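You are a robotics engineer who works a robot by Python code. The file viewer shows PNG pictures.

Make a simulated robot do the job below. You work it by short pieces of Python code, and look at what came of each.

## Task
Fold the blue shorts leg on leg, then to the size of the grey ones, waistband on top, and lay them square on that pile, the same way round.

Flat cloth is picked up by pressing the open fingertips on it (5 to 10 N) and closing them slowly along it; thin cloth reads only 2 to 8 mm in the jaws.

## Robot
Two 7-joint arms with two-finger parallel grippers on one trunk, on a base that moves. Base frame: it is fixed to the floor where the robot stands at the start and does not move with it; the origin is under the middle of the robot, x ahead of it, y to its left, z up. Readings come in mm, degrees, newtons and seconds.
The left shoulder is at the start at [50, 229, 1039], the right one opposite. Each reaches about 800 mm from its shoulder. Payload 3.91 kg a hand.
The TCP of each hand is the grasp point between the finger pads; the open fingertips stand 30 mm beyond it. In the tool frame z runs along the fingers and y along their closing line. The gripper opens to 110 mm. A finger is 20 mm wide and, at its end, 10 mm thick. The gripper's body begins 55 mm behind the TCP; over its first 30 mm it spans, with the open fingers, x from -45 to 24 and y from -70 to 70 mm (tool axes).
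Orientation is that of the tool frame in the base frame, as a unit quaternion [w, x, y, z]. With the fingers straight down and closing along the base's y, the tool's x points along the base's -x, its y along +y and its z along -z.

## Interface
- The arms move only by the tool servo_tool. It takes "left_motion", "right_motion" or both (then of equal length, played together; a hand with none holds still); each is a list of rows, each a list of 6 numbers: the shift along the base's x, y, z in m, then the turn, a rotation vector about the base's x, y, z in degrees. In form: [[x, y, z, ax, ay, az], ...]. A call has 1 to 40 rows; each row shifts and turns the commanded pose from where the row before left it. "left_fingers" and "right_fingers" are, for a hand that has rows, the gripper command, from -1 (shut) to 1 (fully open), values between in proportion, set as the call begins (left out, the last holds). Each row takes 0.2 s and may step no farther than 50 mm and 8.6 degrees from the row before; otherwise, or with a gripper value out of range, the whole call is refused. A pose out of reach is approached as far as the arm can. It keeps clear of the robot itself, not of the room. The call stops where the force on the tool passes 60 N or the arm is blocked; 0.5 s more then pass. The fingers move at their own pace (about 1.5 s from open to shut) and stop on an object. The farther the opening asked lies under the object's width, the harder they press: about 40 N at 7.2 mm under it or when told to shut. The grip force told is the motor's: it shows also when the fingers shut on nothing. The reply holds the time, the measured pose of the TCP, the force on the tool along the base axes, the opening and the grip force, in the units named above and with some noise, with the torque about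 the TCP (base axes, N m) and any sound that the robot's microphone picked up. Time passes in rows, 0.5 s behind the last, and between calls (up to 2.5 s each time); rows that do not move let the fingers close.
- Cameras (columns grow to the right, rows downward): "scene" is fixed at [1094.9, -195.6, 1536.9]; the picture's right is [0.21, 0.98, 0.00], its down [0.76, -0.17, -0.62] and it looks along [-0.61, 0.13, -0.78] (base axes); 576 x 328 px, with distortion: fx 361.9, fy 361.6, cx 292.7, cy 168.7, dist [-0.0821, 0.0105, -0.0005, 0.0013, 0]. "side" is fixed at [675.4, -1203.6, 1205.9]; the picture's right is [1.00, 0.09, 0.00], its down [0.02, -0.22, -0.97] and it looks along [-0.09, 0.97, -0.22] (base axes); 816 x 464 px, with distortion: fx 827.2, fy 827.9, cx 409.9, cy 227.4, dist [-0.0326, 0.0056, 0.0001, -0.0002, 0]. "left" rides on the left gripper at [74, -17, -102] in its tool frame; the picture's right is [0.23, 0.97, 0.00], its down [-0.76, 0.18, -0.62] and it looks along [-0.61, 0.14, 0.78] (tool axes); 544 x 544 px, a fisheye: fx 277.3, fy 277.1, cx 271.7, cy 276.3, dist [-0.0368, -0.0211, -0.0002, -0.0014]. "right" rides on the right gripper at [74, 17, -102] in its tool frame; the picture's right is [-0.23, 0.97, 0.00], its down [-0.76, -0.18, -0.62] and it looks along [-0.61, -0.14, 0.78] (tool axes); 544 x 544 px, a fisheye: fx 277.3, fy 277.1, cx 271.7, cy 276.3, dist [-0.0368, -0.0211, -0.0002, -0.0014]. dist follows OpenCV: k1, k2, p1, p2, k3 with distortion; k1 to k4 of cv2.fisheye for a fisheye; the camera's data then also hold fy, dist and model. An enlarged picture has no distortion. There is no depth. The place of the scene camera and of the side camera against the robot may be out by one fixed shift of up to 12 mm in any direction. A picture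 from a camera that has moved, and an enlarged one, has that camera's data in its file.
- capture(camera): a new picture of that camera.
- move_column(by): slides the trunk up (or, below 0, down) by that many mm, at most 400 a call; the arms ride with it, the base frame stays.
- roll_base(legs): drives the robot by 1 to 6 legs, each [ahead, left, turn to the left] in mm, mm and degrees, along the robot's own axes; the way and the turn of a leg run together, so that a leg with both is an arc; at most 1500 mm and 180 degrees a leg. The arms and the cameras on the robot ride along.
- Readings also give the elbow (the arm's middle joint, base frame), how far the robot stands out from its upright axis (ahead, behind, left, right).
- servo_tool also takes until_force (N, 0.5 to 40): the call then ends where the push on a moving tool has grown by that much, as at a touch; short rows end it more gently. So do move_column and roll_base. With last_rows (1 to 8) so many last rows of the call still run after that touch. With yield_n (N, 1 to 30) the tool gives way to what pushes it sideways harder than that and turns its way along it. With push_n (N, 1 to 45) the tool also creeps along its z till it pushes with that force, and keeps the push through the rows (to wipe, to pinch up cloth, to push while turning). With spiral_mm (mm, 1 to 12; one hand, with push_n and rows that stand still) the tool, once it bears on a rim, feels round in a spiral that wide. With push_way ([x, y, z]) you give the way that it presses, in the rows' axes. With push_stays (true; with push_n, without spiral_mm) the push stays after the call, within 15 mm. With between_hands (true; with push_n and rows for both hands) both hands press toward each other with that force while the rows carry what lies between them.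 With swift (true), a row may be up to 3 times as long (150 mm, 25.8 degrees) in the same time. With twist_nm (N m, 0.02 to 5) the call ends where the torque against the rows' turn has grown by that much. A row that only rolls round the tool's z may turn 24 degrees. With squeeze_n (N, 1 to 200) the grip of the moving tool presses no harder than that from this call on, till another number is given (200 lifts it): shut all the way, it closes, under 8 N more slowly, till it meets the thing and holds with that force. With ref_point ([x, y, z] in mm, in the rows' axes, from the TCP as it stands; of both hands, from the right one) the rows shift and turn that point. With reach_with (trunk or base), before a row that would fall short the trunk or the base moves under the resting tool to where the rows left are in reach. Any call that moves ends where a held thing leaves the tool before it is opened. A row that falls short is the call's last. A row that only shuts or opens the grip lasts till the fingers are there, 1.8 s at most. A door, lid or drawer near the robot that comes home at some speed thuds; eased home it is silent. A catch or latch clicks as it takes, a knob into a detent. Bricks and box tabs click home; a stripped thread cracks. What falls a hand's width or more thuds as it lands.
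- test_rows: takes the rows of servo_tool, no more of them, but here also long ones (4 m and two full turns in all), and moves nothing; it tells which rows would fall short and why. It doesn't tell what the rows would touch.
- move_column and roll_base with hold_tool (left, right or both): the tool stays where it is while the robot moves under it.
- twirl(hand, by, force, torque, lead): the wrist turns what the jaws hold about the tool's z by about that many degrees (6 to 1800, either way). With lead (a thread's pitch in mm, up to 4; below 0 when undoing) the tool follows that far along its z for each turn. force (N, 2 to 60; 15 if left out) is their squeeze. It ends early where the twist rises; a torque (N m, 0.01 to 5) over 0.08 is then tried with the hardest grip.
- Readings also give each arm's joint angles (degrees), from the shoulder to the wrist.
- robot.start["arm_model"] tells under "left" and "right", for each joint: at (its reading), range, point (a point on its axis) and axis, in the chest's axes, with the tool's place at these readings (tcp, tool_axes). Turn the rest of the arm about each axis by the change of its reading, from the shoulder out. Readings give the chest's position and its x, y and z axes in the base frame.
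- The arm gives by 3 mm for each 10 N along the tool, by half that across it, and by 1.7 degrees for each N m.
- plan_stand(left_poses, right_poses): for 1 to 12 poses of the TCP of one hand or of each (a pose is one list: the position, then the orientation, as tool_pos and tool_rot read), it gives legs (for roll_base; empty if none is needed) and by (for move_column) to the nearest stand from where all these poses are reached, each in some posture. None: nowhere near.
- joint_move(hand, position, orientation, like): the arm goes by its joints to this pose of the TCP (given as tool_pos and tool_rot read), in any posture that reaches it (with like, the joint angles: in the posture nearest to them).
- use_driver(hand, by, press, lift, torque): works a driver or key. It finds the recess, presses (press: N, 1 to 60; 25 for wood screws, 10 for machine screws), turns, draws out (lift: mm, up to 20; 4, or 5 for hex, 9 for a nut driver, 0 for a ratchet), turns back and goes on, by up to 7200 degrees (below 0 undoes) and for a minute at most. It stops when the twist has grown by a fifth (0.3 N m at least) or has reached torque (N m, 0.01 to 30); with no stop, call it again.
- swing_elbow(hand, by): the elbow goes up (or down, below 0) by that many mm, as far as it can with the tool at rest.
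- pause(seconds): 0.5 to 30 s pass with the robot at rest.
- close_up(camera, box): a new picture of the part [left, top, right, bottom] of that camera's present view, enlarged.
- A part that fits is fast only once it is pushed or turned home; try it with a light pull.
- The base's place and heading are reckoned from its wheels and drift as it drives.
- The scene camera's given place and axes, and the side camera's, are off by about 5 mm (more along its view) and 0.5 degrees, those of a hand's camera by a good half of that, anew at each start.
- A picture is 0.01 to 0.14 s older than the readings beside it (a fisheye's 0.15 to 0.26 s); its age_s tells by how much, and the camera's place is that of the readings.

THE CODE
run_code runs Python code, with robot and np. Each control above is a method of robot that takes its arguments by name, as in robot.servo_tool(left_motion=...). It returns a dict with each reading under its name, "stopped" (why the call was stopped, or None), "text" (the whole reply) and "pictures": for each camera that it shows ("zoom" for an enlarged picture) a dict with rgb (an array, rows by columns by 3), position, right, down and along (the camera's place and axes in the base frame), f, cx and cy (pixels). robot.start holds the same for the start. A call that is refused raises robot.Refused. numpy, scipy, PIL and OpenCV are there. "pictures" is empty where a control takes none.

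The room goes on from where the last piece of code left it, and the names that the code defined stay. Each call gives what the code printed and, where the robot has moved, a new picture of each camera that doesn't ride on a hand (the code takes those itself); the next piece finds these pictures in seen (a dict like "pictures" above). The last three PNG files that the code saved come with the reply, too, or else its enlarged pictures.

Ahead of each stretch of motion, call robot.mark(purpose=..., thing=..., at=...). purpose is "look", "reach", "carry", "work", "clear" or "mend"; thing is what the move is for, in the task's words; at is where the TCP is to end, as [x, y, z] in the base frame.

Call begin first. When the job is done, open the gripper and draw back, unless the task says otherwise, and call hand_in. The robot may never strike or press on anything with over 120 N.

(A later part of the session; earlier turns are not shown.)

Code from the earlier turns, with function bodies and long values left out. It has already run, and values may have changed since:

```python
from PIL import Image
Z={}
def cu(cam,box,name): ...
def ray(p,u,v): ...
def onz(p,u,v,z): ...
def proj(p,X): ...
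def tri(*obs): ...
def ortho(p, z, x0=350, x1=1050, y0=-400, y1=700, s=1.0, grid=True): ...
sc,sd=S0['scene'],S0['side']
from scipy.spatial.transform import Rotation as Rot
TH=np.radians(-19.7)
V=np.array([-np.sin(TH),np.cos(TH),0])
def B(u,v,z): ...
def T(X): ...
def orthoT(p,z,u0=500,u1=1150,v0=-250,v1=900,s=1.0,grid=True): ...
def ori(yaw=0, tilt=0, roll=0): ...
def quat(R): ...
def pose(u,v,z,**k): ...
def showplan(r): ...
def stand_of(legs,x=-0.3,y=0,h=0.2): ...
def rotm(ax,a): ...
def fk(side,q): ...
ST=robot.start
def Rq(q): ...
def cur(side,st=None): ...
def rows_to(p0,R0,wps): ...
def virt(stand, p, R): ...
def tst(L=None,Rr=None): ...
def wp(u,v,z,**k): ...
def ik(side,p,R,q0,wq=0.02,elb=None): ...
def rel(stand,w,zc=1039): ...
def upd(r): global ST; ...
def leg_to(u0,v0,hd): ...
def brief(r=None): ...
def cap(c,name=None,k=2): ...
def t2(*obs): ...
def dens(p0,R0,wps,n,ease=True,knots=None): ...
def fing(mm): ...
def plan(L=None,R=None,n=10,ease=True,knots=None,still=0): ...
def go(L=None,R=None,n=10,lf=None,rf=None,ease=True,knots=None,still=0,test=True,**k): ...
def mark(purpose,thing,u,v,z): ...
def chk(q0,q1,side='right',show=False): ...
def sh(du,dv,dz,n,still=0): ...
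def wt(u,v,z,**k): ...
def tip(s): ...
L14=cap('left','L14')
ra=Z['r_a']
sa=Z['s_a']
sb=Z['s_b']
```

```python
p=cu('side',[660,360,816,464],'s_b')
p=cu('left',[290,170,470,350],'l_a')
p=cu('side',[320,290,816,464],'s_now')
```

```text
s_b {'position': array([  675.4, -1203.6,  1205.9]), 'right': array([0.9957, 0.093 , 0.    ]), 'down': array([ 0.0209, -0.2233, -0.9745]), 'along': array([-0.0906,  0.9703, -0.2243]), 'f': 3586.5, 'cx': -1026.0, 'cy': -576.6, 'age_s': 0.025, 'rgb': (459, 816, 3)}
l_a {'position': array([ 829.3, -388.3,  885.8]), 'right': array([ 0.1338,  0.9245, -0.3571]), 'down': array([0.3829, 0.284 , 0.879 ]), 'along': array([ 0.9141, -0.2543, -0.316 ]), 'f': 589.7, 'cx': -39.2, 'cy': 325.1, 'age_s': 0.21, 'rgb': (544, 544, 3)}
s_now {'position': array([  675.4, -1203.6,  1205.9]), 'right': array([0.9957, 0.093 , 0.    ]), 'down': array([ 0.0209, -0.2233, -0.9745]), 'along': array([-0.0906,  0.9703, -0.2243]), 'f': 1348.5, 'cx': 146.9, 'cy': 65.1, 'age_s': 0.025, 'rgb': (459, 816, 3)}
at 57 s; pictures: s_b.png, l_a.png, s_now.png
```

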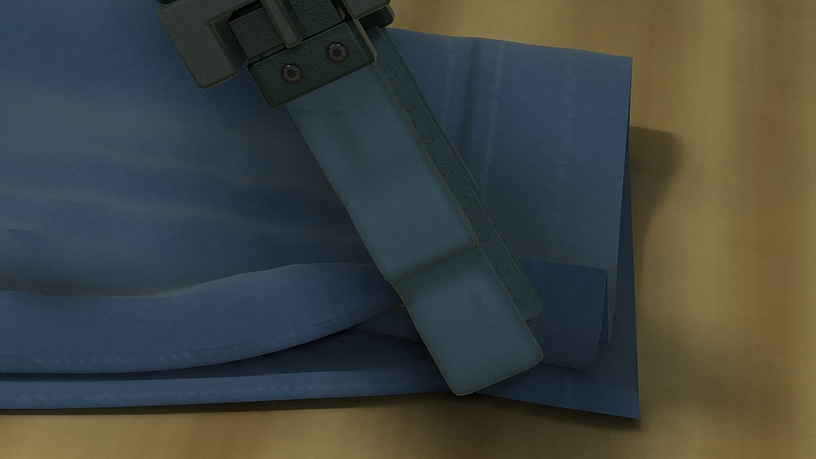

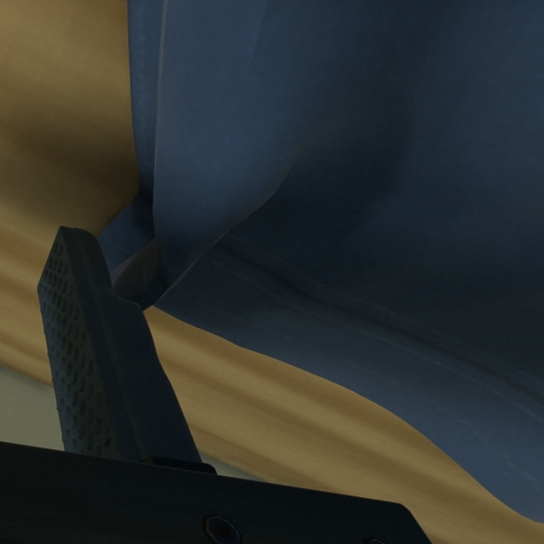

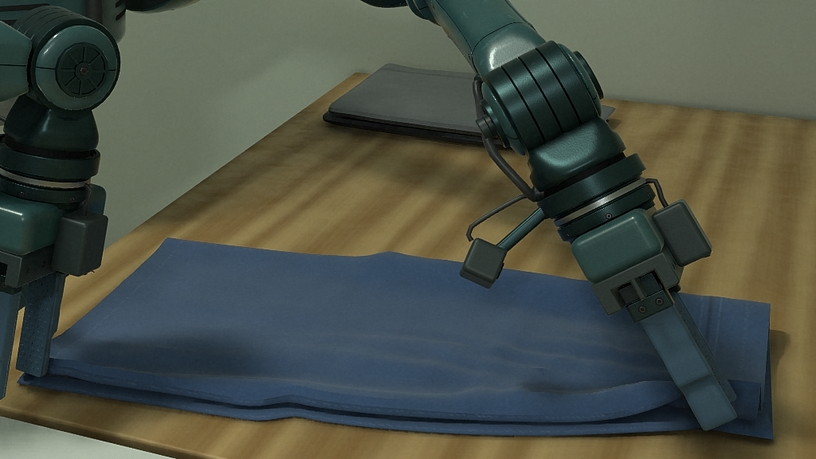

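```python
mark('mend','blue shorts, curled waist corner',1034,4,828)
r=go([wt(1050,-70,845,tilt=35,roll=-10),wt(1051,-5,848,tilt=33,roll=-2),wt(1052,5,812,tilt=33,roll=0)],
     [wt(630,-205,840,tilt=-4,roll=-5),wt(690,-190,900,yaw=-10),wt(730,-175,930,yaw=-25)],12,knots=[0,0.25,0.65,1],lf=13)
r=upd(robot.servo_tool(left_motion=[[0.]*6]*5,push_n=4,push_way=[0,0,-1])); brief(r); print(tip('left'))
L16=cap('left','L16'); R16=cap('right','R16')
```

```text
t 59.4 stopped None
left T [1036.4    5.   836.8] z [ 0.54 -0.   -0.84] y [ 0.  1. -0.] F [-0.9 -0.7 -1.2] M [ 0.08 -0.17  0.03] open 12.8 0.1 q [  97.    2. -116.   52. -100.   62. -106.] elb [ 777.1  252.7 1068.2]
right T [ 729.7 -175.   960.1] z [-0.01 -0.01 -1.  ] y [ 0.42  0.91 -0.01] F [-0.4  0.1 -0.2] M [-0.01 -0.06  0.02] open 44.7 0.0 q [ 110.   48.  -94.  106.  -74.   97. -112.] elb [ 499.2 -361.8 1111.2]
base [370.8 138.5] -15.7 chest z 1037.3
left joints allow a turn about the tool's z of : [60.0, -280.0]
right joints allow a turn about the tool's z of : [290.0, -60.0]
t 60.7 stopped None
left T [1036.7    5.2  826.5] z [ 0.54 -0.   -0.84] y [ 0.  1. -0.] F [-0.6 -0.4 -1.1] M [ 0.03 -0.15  0.  ] open 12.8 0.1 q [  96.    1. -116.   51. -101.   61. -106.] elb [ 777.6  251.9 1062. ]
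right T [ 729.8 -175.   960.1] z [-0.01 -0.01 -1.  ] y [ 0.42  0.91 -0.01] F [-0.4  0.1 -0.2] M [-0.01 -0.05  0.01] open 44.7 0.1 q [ 110.   48.  -94.  106.  -74.   97. -112.] elb [ 499.2 -361.8 1111.2]
base [370.8 138.5] -15.7 chest z 1037.3
[1053.     5.1  801.3]
at 61 s; pictures: scene, side, L16.png, R16.png
```

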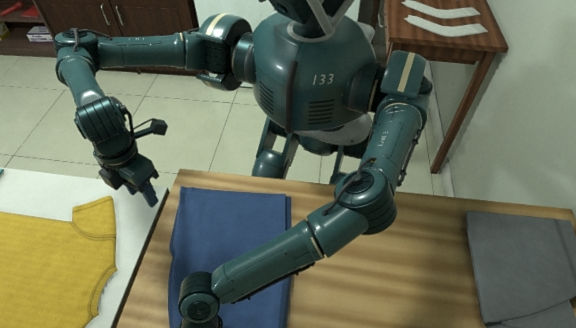

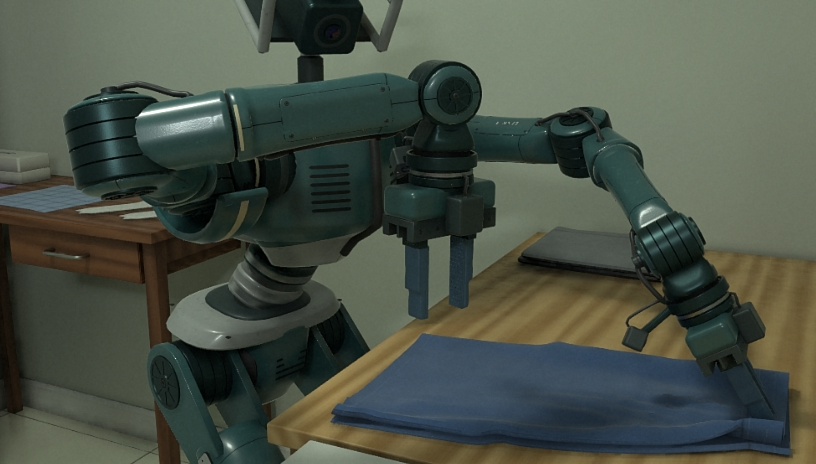

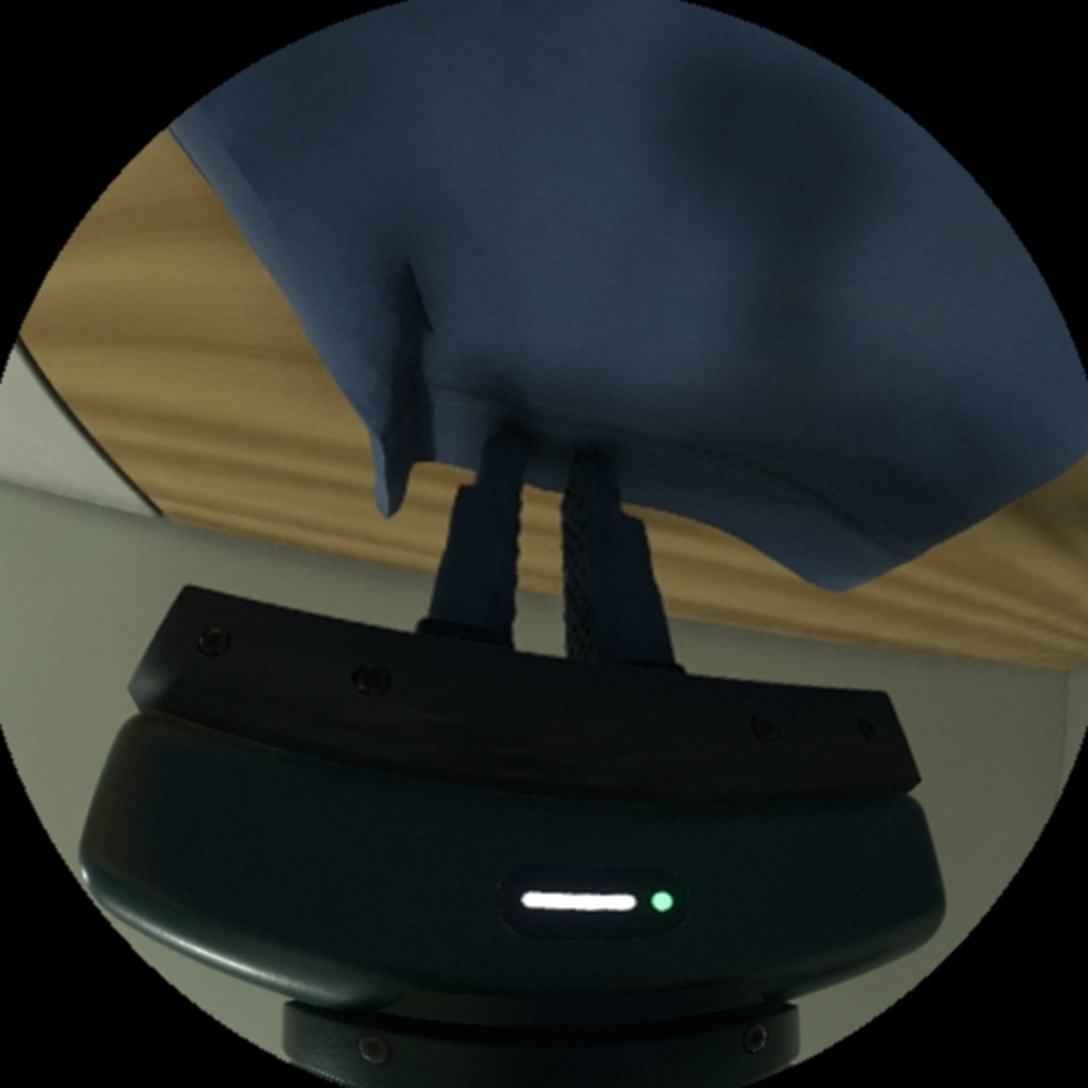

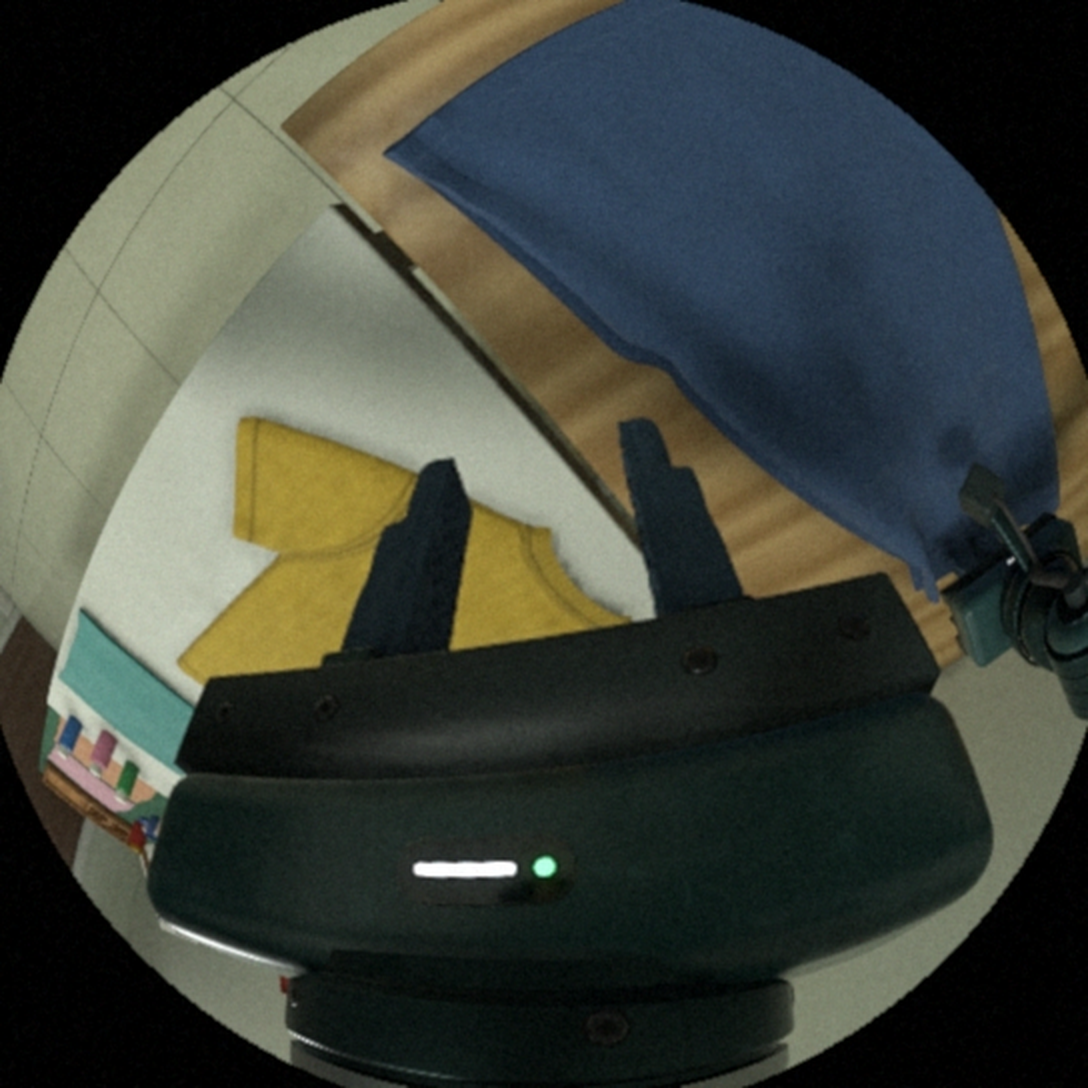

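```python
r=upd(robot.servo_tool(left_motion=[[0.]*6]*5,push_n=3,push_way=[0,0,-1])); brief(r); print(tip('left'))
mark('mend','blue shorts, curled waist corner',1036,-28,820)
for o in (45,78):
    r=upd(robot.servo_tool(left_motion=sh(0,-16,0,2,1),left_fingers=fing(o),push_n=3,push_way=[0,0,-1])); brief(r); print(tip('left'))
L17=cap('left','L17')
p=cu('side',[660,360,816,464],'s_b')
```

```text
t 62.1 stopped None
left T [1036.5    4.8  821.4] z [ 0.55 -0.   -0.84] y [ 0.  1. -0.] F [-0.2  0.   3.6] M [ 0.06 -0.17  0.02] open 12.8 0.2 q [  96.    1. -117.   51. -102.   60. -105.] elb [ 777.8  251.  1059. ]
right T [ 729.4 -174.8  960.2] z [-0.   -0.01 -1.  ] y [ 0.42  0.91 -0.01] F [-0.4  0.1 -0.4] M [-0.01 -0.06  0.02] open 44.7 0.0 q [ 110.   48.  -94.  106.  -74.   97. -112.] elb [ 499.2 -361.8 1111.2]
base [370.8 138.5] -15.7 chest z 1037.4
[1052.9    4.6  796.3]
t 62.9 stopped None
left T [1036.5   -9.7  821.3] z [ 0.55 -0.   -0.83] y [ 0.  1. -0.] F [-0.6  2.   2.8] M [ 0.03 -0.19 -0.04] open 44.7 0.1 q [  95.   -2. -116.   47. -101.   61. -107.] elb [ 772.4  234.1 1053. ]
right T [ 729.6 -174.9  960.2] z [-0.01 -0.01 -1.  ] y [ 0.42  0.91 -0.01] F [-0.5  0.  -0.4] M [-0.02 -0.07  0.02] open 44.7 0.1 q [ 110.   48.  -94.  106.  -74.   97. -112.] elb [ 499.2 -361.8 1111.2]
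base [370.8 138.5] -15.7 chest z 1037.3
[1053.    -9.7  796.3]
t 63.9 stopped None
left T [1035.9  -27.6  820.8] z [ 0.54 -0.   -0.84] y [ 0.  1. -0.] F [-1.5 -1.1  2.4] M [ 0.16 -0.15  0.03] open 77.7 0.1 q [  93.   -6. -115.   40. -100.   62. -110.] elb [ 764.   213.1 1044.2]
right T [ 729.4 -175.1  960.2] z [-0.01 -0.01 -1.  ] y [ 0.42  0.91 -0.01] F [-0.5  0.1 -0.2] M [-0.02 -0.06  0.01] open 44.7 0.2 q [ 110.   48.  -94.  106.  -74.   97. -112.] elb [ 499.2 -361.8 1111.2]
base [370.7 138.5] -15.7 chest z 1037.3
[1052.3  -27.6  795.6]
s_b {'position': array([  675.4, -1203.6,  1205.9]), 'right': array([0.9957, 0.093 , 0.    ]), 'down': array([ 0.0209, -0.2233, -0.9745]), 'along': array([-0.0906,  0.9703, -0.2243]), 'f': 3586.5, 'cx': -1026.0, 'cy': -576.6, 'age_s': 0.053, 'rgb': (459, 816, 3)}
at 64 s; pictures: scene, side, L17.png, s_b.png
```

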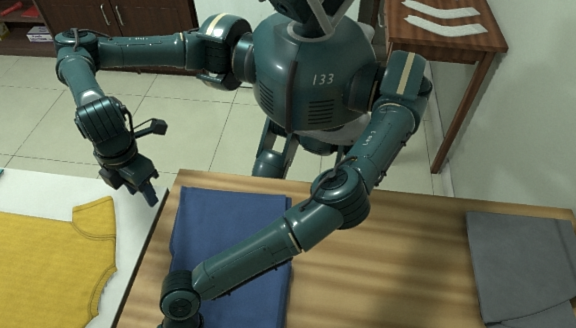

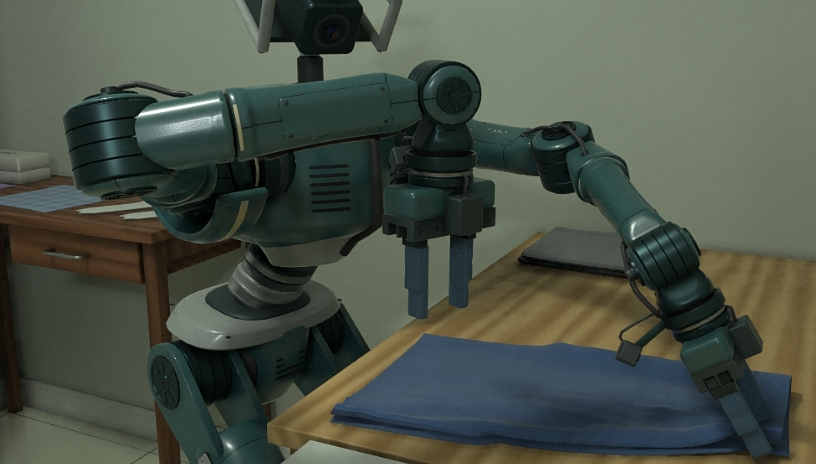

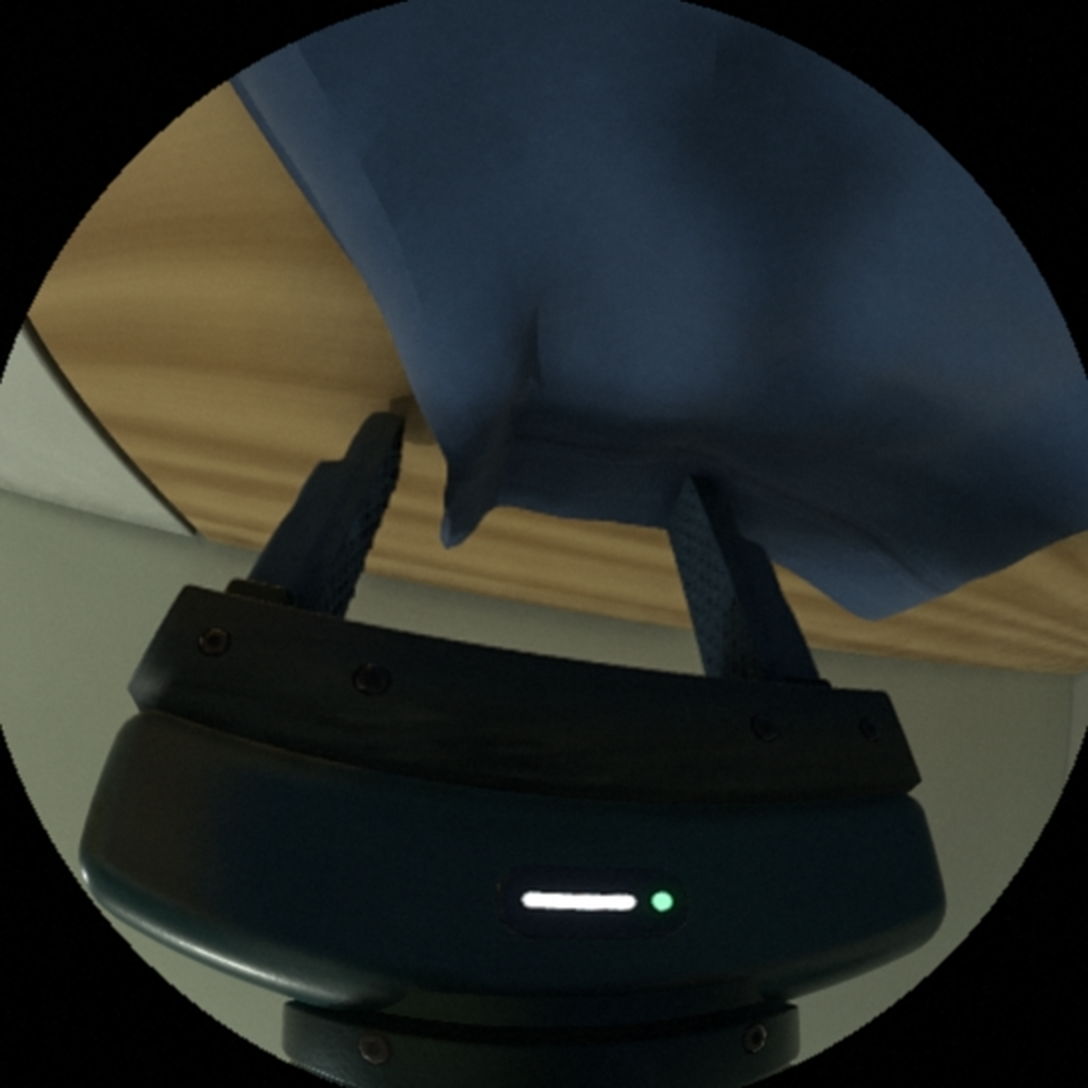

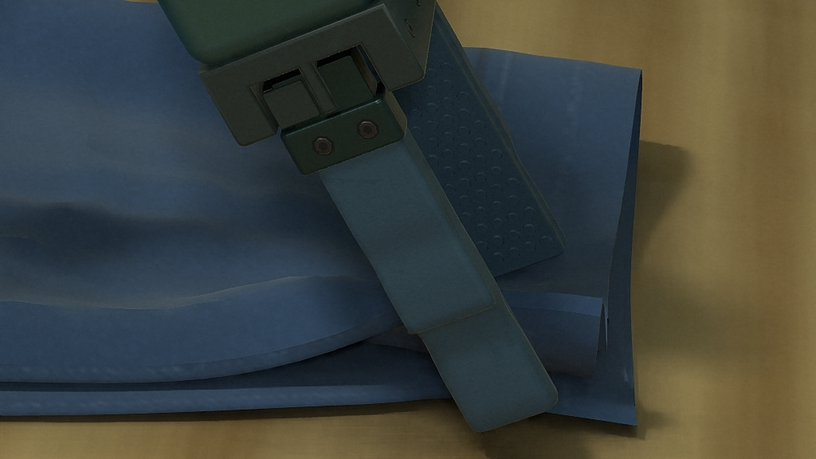

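```python
def wt2(u,v,z,flip=0,roll=0,yaw=0):
    R=Rot.from_euler('z',np.degrees(TH)+yaw,degrees=True)*Rot.from_euler('x',roll,degrees=True)*Rot.from_euler('z',flip,degrees=True)*Rot.from_euler('y',180,degrees=True)
    return (B(u,v,z)-30*R.as_matrix()[:,2],R)
s1=(370.7,138.5,-15.7)
for s2 in [(330,240,50),(325,230,65)]:
  for side,vv,uu in (('left',120,615),('right',-115,850)):
    for yaw in (-90,90):
        q=np.array(ST[side+'_joint angles']); print(s2,side,yaw)
        fl=yaw+90
        seq=[(s1,wt(810,vv,900,yaw=yaw/2)),(s1,wt(810,vv,790,yaw=yaw)),(s1,wt(810,vv,1075,yaw=yaw)),
             (s2,wt2(uu,700,1075,fl,25)),(s2,wt2(uu,790,1060,fl,50)),(s2,wt2(uu,670,940,fl,55)),(s2,wt2(uu,560,830,fl,55))]
        sg=1 if side=='left' else -1
        for st_,w in seq:
            q,err,pts=ik(side,*rel(st_,w),q,wq=0.005,elb=np.array([250,450*sg,120]))
            print('   ',q.round(),round(err),pts[3].round(),pts[5].round())
```

```text
(330, 240, 50) left -90
    [ 116.   31. -107.  104.  -69.   82. -141.] 0 [301. 372. 114.] [428. 101.  81.]
    [ 103.   30. -111.  111.  -90.   74. -169.] 10 [323. 367.  55.] [402.  91. -32.]
    [ 112.   27.  -71.   94.  -70.  112. -169.] 22 [312. 355. 111.] [397. 101. 247.]
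    [ 120.   12.  -90.   74.  -90.  108. -169.] 6 [317. 273. 152.] [455.  17. 231.]
    [ 135.    7. -126.   79.  -91.   83. -169.] 1 [279. 251. 209.] [473.  27. 161.]
    [ 109.    4. -104.   97. -116.  110. -144.] 0 [345. 233.  97.] [375. -58.  27.]
    [  99.  -13. -112.   96. -113.  112. -124.] 0 [345. 140.  40.] [ 290. -128.  -83.]
(330, 240, 50) left 90
    [ 116.   31. -107.  104.  -69.   82.  -51.] 0 [301. 371. 115.] [428. 101.  81.]
    [ 109.   28. -119.  106.  -78.   67.   -3.] 0 [320. 359.  83.] [428. 101. -29.]
    [123.  26. -88.  86. -61. 108. -10.] 0 [291. 349. 155.] [428. 101. 256.]
    [120.  11. -91.  71. -88. 108.   6.] 0 [316. 267. 156.] [464.  18. 235.]
    [ 116.   14.  -98.   78. -115.  103.    5.] 0 [325. 286. 132.] [475.  27. 162.]
    [ 108.    5. -104.   97. -116.  111.   35.] 0 [346. 234.  94.] [374. -58.  27.]
    [  99.  -13. -112.   96. -113.  112.   56.] 0 [345. 140.  40.] [ 290. -128.  -83.]
(330, 240, 50) right -90
    [ 114.   29. -109.   90.  -69.   84.  -95.] 0 [ 309. -363.  106.] [ 492. -125.   81.]
    [ 107.   27. -120.   91.  -74.   69.  -48.] 0 [ 325. -353.   75.] [ 492. -125.  -29.]
    [121.  23. -92.  71. -66. 109. -55.] 0 [ 301. -333.  150.] [ 492. -125.  256.]
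    [ 113.   -2.  -93.    8.  -71.   89. -117.] 2 [ 335. -197.  119.] [ 611. -163.  234.]
    [ 108.    5. -102.   26.  -55.   55. -113.] 0 [ 346. -237.   94.] [ 626. -153.  162.]
    [ 115.   38. -124.   85.  -65.   20.  -94.] 0 [ 286. -405.   99.] [ 526. -238.   27.]
    [ 117.   51. -142.  104. -115.    2.  -53.] 0 [ 239. -463.   77.] [ 441. -309.  -83.]
(330, 240, 50) right 90
    [  93.   31.  -79.   95.  -90.  102. -169.] 14 [ 326. -371.   17.] [ 469. -114.   80.]
    [ 124.   17. -144.  116. -109.   39. -169.] 34 [ 307. -307.  156.] [ 383. -118.  -64.]
    [ 105.   28.  -65.   99.  -80.  112. -169.] 79 [ 321. -359.   81.] [ 387. -107.  232.]
    [ 107.    5. -144.    5. -161.  -85. -134.] 7 [ 351. -244.   77.] [ 638. -265.  162.]
    [ 119.    9. -144.   46. -161.  -32. -149.] 9 [ 326. -266.  137.] [ 615. -185.  113.]
    [ 124.   31. -144.   87. -161.   -7. -167.] 4 [ 284. -376.  141.] [ 520. -244.   10.]
    [ 118.   45. -144.  104. -161.    7. -169.] 21 [ 257. -441.   92.] [ 447. -281.  -78.]
(325, 230, 65) left -90
    [ 116.   31. -107.  104.  -69.   82. -141.] 0 [301. 372. 114.] [428. 101.  81.]
    [ 103.   30. -111.  111.  -90.   74. -169.] 10 [323. 367.  55.] [402.  91. -32.]
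    [ 112.   27.  -71.   94.  -70.  112. -169.] 22 [312. 355. 111.] [397. 101. 247.]
    [ 122.   -5.  -93.   64.  -90.   96. -169.] 22 [312. 180. 160.] [426. -93. 216.]
    [ 132.  -12. -125.   65.  -90.   73. -169.] 11 [282. 150. 191.] [456. -91. 142.]
    [ 108.  -13. -102.   81. -120.  102. -155.] 0 [335. 141.  86.] [ 358. -153.   27.]
    [  87.  -20. -102.   88. -134.  112. -143.] 8 [334. 105. -17.] [ 262. -181.  -77.]
(325, 230, 65) left 90
    [ 116.   31. -107.  104.  -69.   82.  -51.] 0 [301. 371. 115.] [428. 101.  81.]
    [ 109.   28. -119.  106.  -78.   67.   -3.] 0 [320. 359.  83.] [428. 101. -29.]
    [123.  26. -88.  86. -61. 108. -10.] 0 [291. 349. 155.] [428. 101. 256.]
    [120. -13. -91.  44. -89. 102. -11.] 0 [307. 138. 149.] [ 464. -103.  235.]
    [ 114.   -9.  -96.   54. -115.   92.   -6.] 0 [327. 160. 123.] [477. -97. 162.]
    [ 107.  -13. -102.   81. -120.  102.   24.] 0 [336. 141.  84.] [ 358. -153.   27.]
    [  87.  -20. -102.   88. -134.  112.   37.] 8 [334. 105. -17.] [ 262. -181.  -77.]
(325, 230, 65) right -90
    [ 114.   29. -109.   90.  -69.   84.  -95.] 0 [ 309. -363.  106.] [ 492. -125.   81.]
    [ 107.   27. -120.   91.  -74.   69.  -48.] 0 [ 325. -353.   75.] [ 492. -125.  -29.]
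    [121.  23. -92.  71. -66. 109. -55.] 0 [ 301. -333.  150.] [ 492. -125.  256.]
    [118.  33. -99.  49. -73.  86. -98.] 0 [ 291. -380.  126.] [ 564. -317.  235.]
    [ 116.   35. -109.   56.  -65.   49.  -97.] 0 [ 292. -390.  110.] [ 577. -310.  162.]
    [ 133.   57. -144.   98.  -75.   17.  -83.] 0 [ 193. -481.  112.] [ 457. -366.   27.]
    [ 125.   83. -144.  114. -107.   16.  -75.] 0 [ 102. -535.   17.] [ 358. -413.  -83.]
(325, 230, 65) right 90
    [  93.   31.  -79.   95.  -90.  102. -169.] 14 [ 326. -371.   17.] [ 469. -114.   80.]
    [ 124.   17. -144.  116. -109.   39. -169.] 34 [ 307. -307.  156.] [ 383. -118.  -64.]
    [ 105.   28.  -65.   99.  -80.  112. -169.] 79 [ 321. -359.   81.] [ 387. -107.  232.]
    [ 108.   22. -144.    5. -161.  -94. -134.] 27 [ 333. -333.   73.] [ 602. -441.  153.]
    [ 104.   17. -144.    5. -161.  -70. -145.] 33 [ 346. -306.   56.] [ 628. -388.  120.]
    [ 128.   56. -144.  100. -161.    8. -169.] 24 [ 205. -479.   99.] [ 453. -352.  -15.]
    [ 119.   68. -144.  116. -161.   26. -169.] 46 [ 168. -512.   48.] [ 375. -348.  -94.]
at 64 s; pictures: none, as the robot has not moved
```

```python
mark('reach','blue shorts, cross-fold line',810,122,925)
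L=[wt(1048,-27,835,tilt=30),wt(950,50,895,tilt=15,yaw=35),wt(812,128,895,yaw=90)]
Rr=[wt(735,-175,928,yaw=-28),wt(775,-155,912,yaw=-55),wt(812,-128,895,yaw=-90)]
r=go(L,Rr,18,knots=[0,0.15,0.55,1],lf=75,rf=75)
if r:
    L18=cap('left','L18'); R18=cap('right','R18')
    Image.fromarray(np.hstack([orthoT(L18,790,550,1120,-220,220,1.4),orthoT(R18,790,550,1120,-220,220,1.4)])).save('o1.png')
```

```text
t 68.1 stopped None
left T [812.1 129.3 923. ] z [ 0.  0. -1.] y [-1. -0. -0.] F [0.3 0.1 0.4] M [-0.01  0.05  0.  ] open 74.5 0.1 q [ 113.   33. -105.  106.  -72.   84.   -5.] elb [ 764.4  424.5 1140. ]
right T [ 811.7 -128.3  925.5] z [ 0. -0. -1.] y [ 1. -0.  0.] F [ 0.1 -0.1 -0.1] M [0. 0. 0.] open 74.8 0.1 q [ 108.   32. -101.   90.  -75.   89.  -50.] elb [ 569.9 -306.8 1118.1]
base [370.7 138.5] -15.7 chest z 1037.6
left joints allow a turn about the tool's z of : [170.0, -200.0]
right joints allow a turn about the tool's z of : [240.0, -120.0]
at 68 s; pictures: scene, side, L18.png, R18.png, o1.png
```

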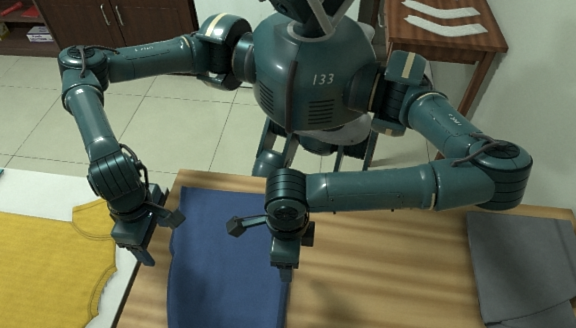

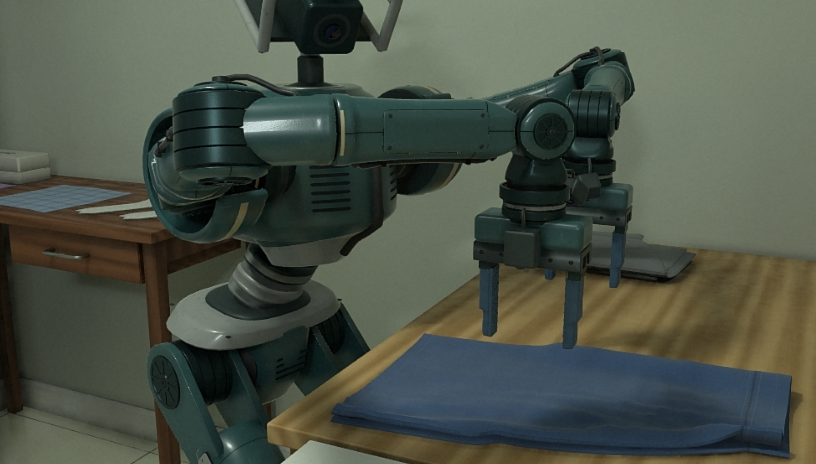

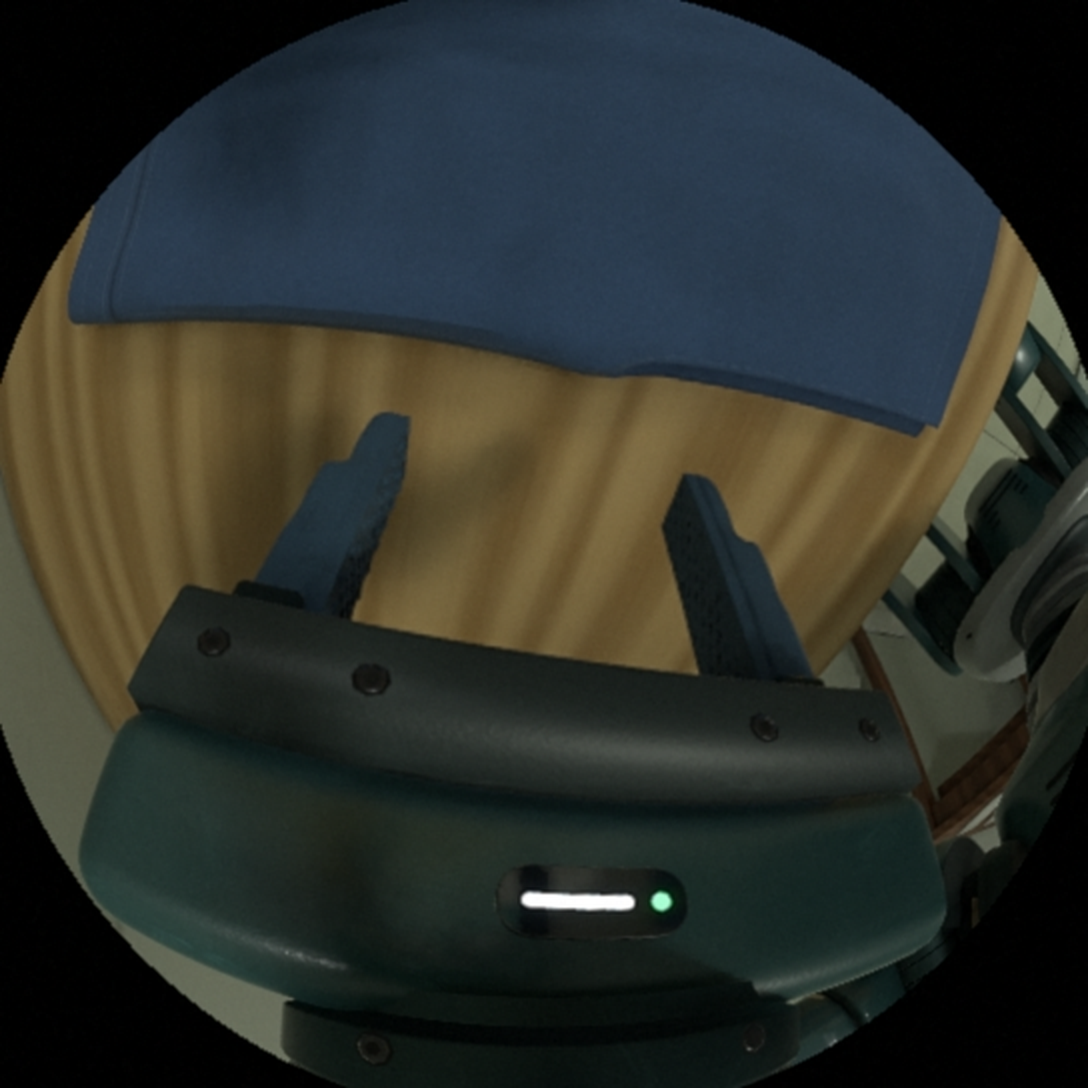

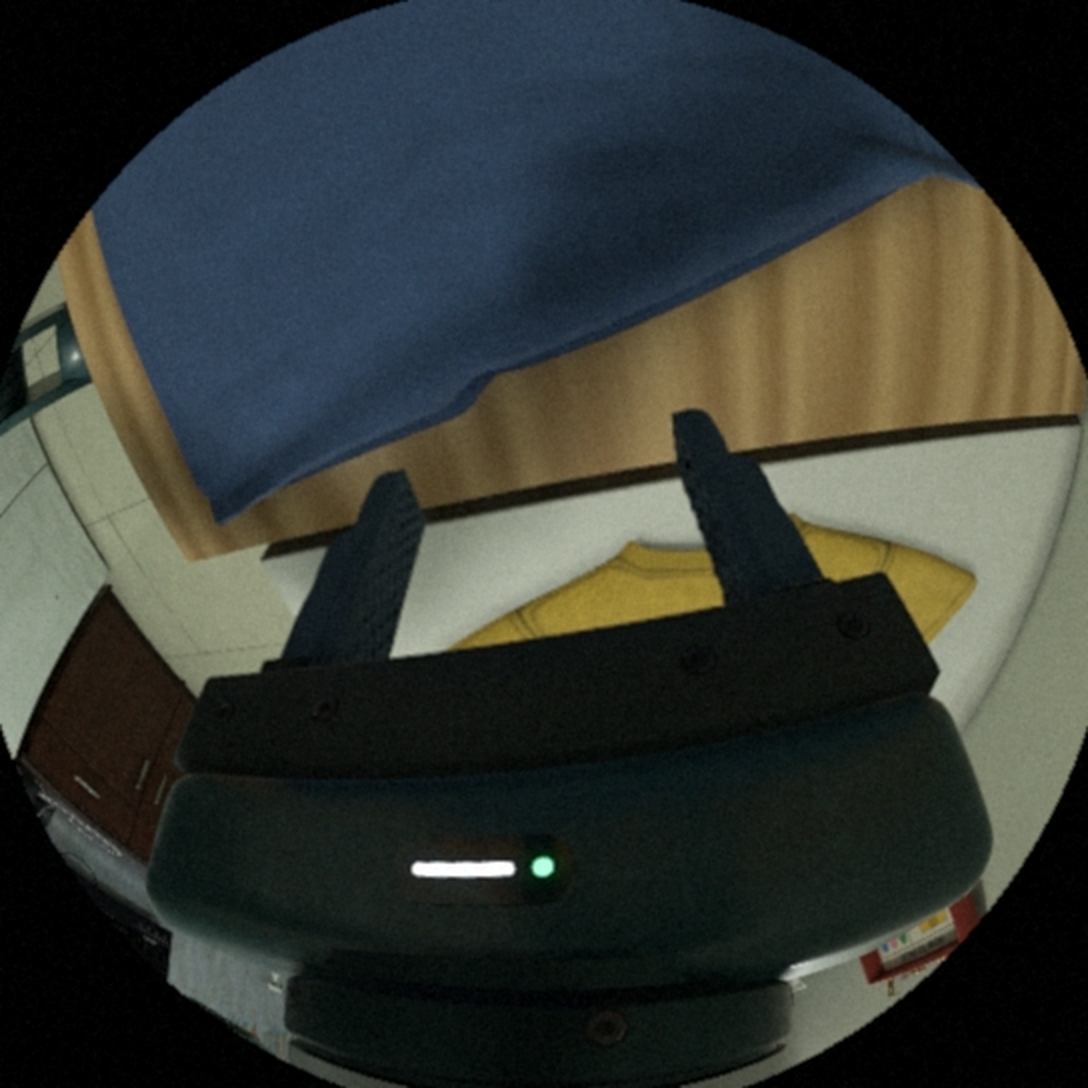

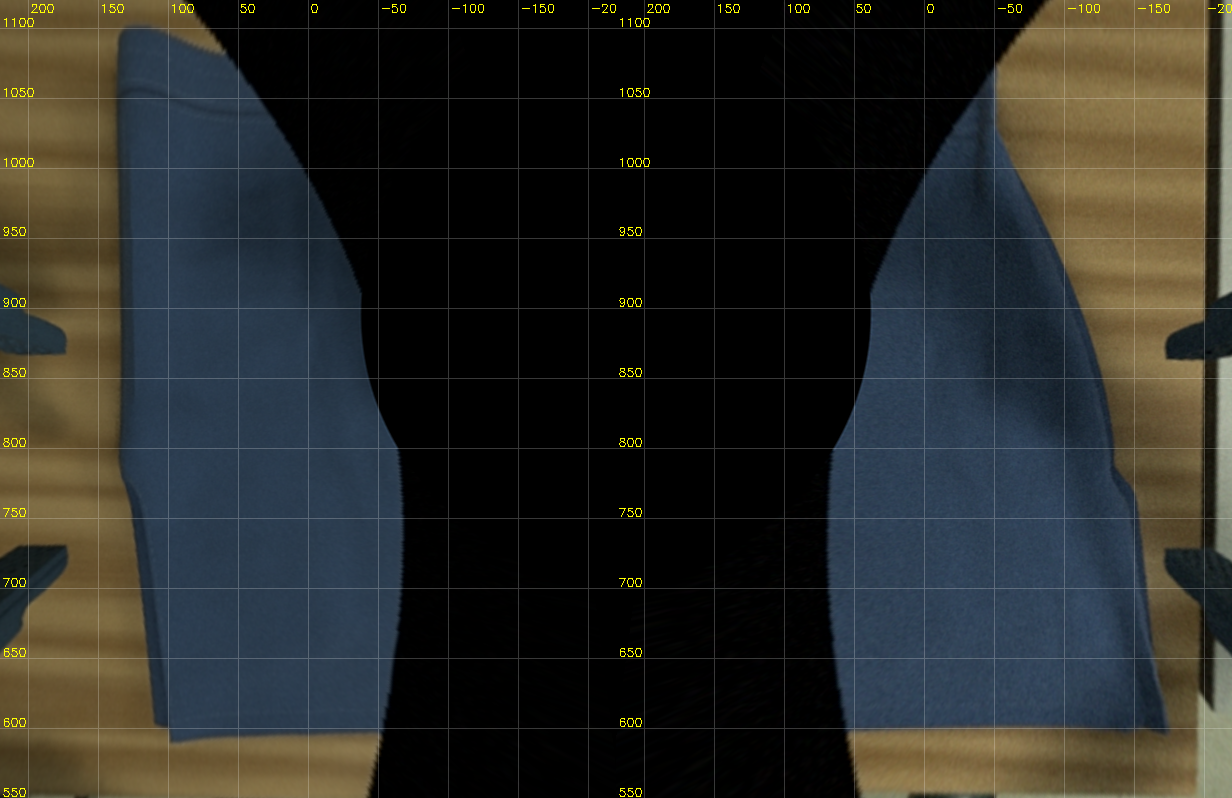

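```python
mark('reach','blue shorts, cross-fold line',813,113,818)
r=go([wt(813,114,802,yaw=90)],[wt(813,-112,799,yaw=-90)],7)
if r:
    r=upd(robot.servo_tool(left_motion=[[0.]*6]*10,right_motion=[[0.]*6]*10,push_n=8)); brief(r); print(tip('left'),tip('right'))
    L19=cap('left','L19'); R19=cap('right','R19')
```

```text
t 70.1 stopped None
left T [812.8 113.3 831.9] z [ 0.  0. -1.] y [-1. -0. -0.] F [-0.3  0.2  0.1] M [-0.03 -0.04  0.01] open 74.5 0.1 q [ 105.   29. -111.  105.  -81.   74.   -2.] elb [ 781.6  400.9 1101. ]
right T [ 813.5 -112.   828.1] z [ 0.  0. -1.] y [1. 0. 0.] F [ 0.  -0.1  0. ] M [ 0.02 -0.    0.  ] open 74.8 0.1 q [  98.   30. -105.   91.  -83.   79.  -46.] elb [ 587.  -301.7 1072.9]
base [370.8 138.5] -15.7 chest z 1037.5
left joints allow a turn about the tool's z of : [170.0, -190.0]
right joints allow a turn about the tool's z of : [220.0, -120.0]
t 72.2 stopped None
left T [813.5 112.6 824.1] z [ 0.01 -0.   -1.  ] y [-1.    0.   -0.01] F [-0.1 -1.2  7.3] M [ 0.02 -0.33 -0.05] open 74.5 0.1 q [ 104.   29. -111.  105.  -82.   73.   -2.] elb [ 782.9  400.6 1097. ]
right T [ 813.1 -111.8  811.2] z [ 0.  0. -1.] y [1. 0. 0.] F [-0.9  0.2  8.2] M [0.01 0.1  0.01] open 74.8 0.2 q [  97.   29. -106.   90.  -84.   77.  -46.] elb [ 588.9 -301.  1064. ]
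base [370.8 138.5] -15.7 chest z 1037.6
[813.8 112.6 794.1] [ 813.1 -111.7  781.2]
at 72 s; pictures: scene, side, L19.png, R19.png
```

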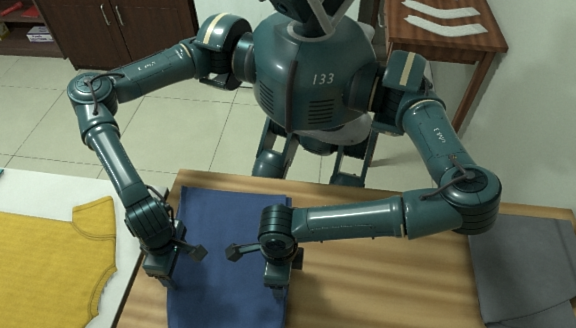

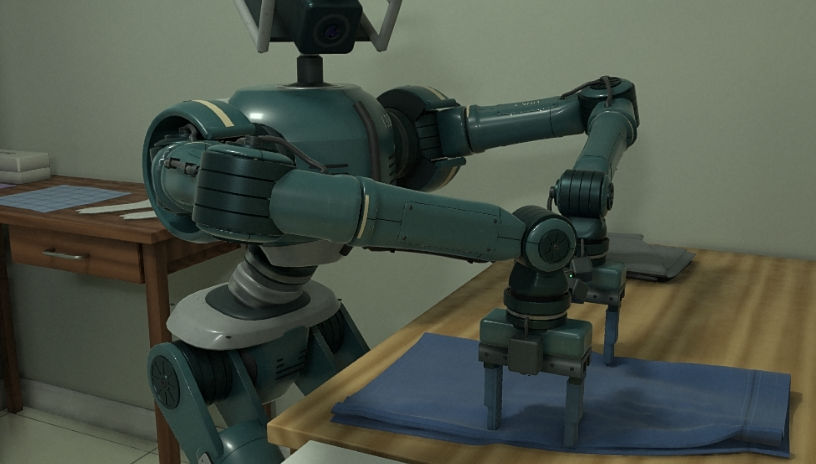

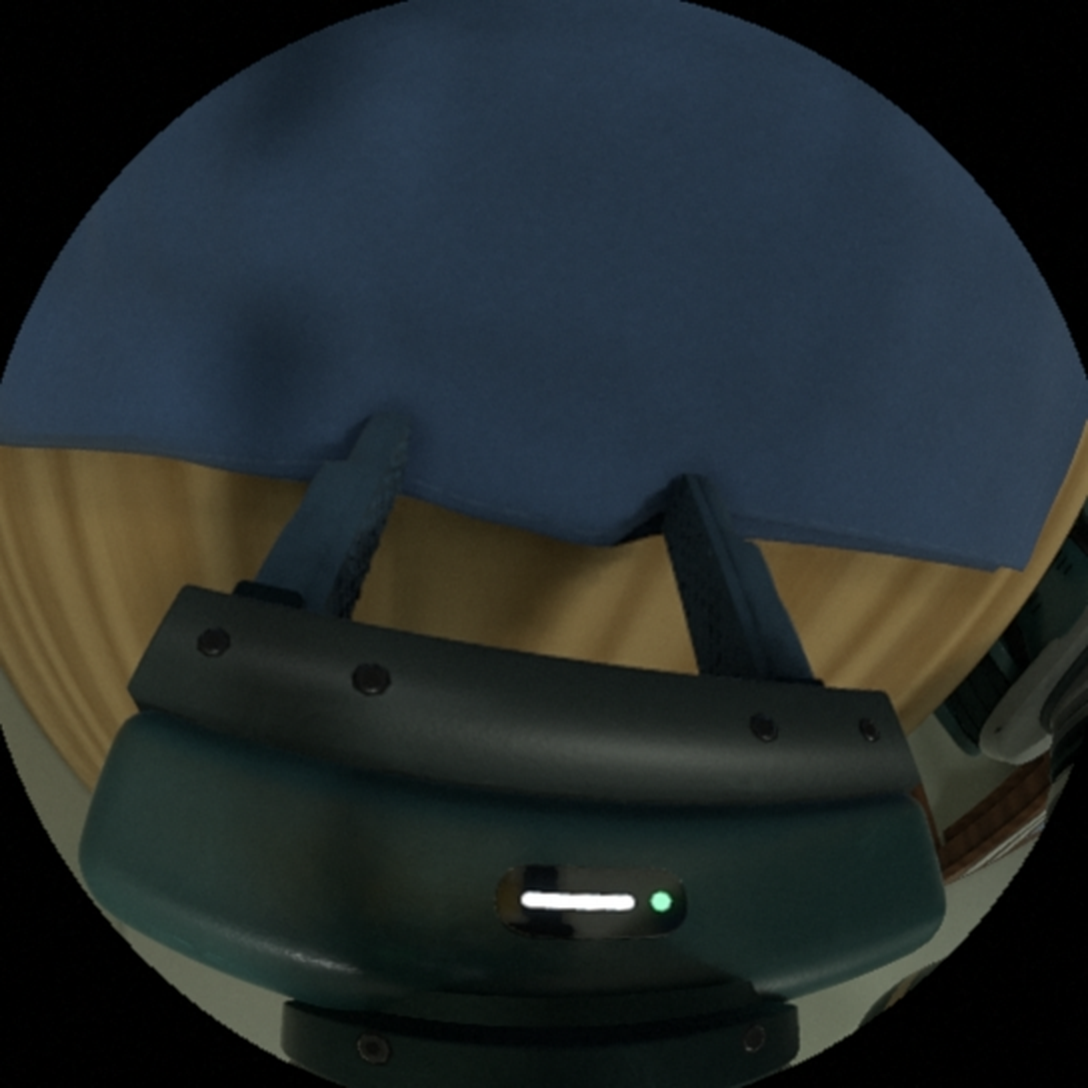

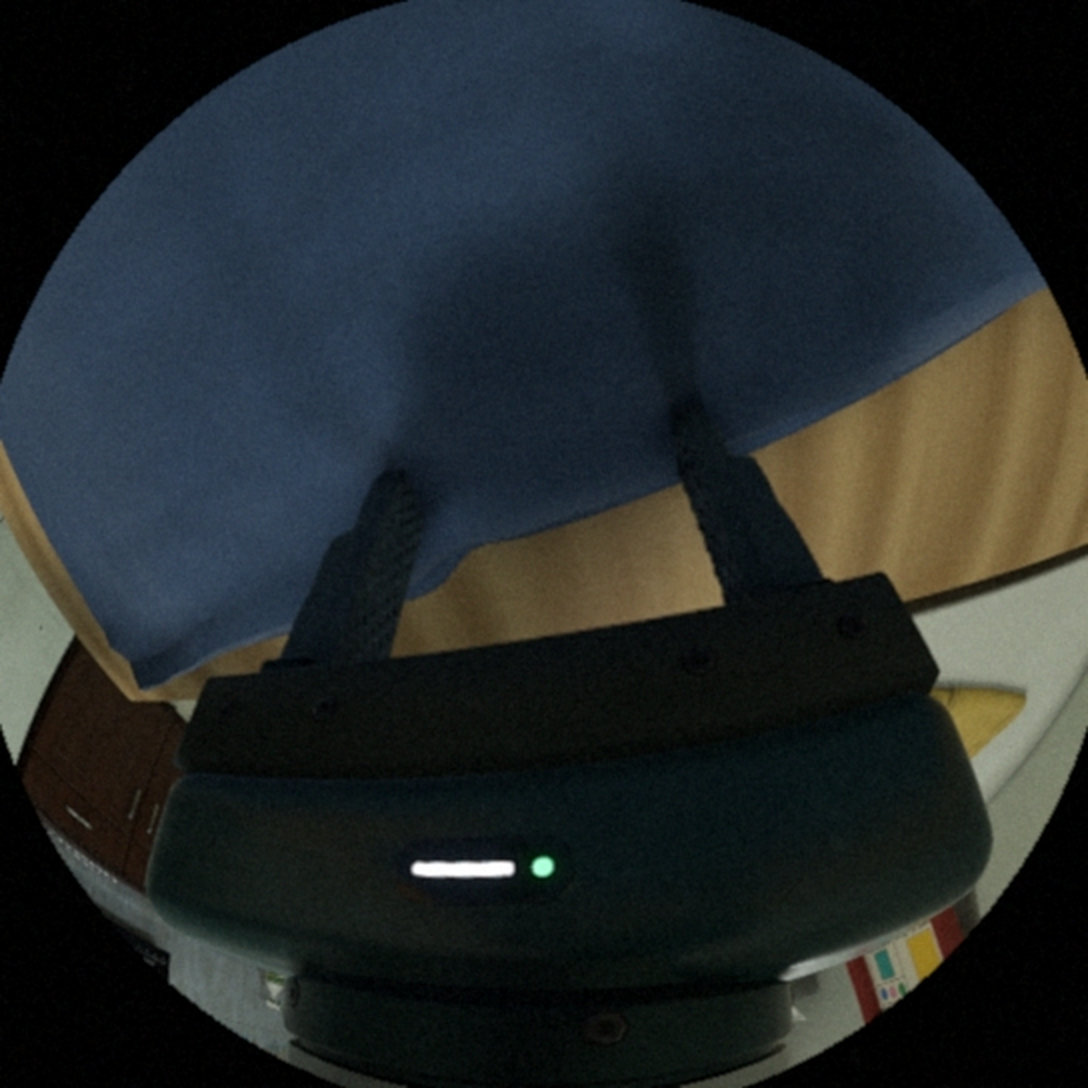

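```python
rv=V*(-4.0/3); d=B(-2.0,0,-2.5)/1000/3
rowsL=[[float(d[0]),float(d[1]),float(d[2]),float(rv[0]),float(rv[1]),0.]]*3+[[0.]*6]*3
r=upd(robot.servo_tool(left_motion=rowsL,right_motion=[[0.]*6]*6,push_n=9,push_way=[0,0,-1])); brief(r); print(tip('left'),tip('right'))
```

```text
t 73.8 stopped None
left T [811.3 112.4 820.3] z [ 0.08 -0.   -1.  ] y [-1.    0.   -0.08] F [ 1.  -2.5  7.8] M [-0.04 -0.03 -0.08] open 74.5 0.1 q [ 104.   29. -112.  108.  -87.   72.    2.] elb [ 781.9  400.  1099.1]
right T [ 813.  -111.6  811.1] z [ 0.  0. -1.] y [1. 0. 0.] F [-1.  -0.9 10.1] M [-0.03  0.12  0.03] open 74.8 0.2 q [  96.   29. -106.   91.  -84.   77.  -46.] elb [ 588.9 -301.  1064. ]
base [370.8 138.5] -15.7 chest z 1037.6
[813.6 112.2 790.4] [ 813.  -111.5  781.1]
at 74 s; pictures: scene, side
```

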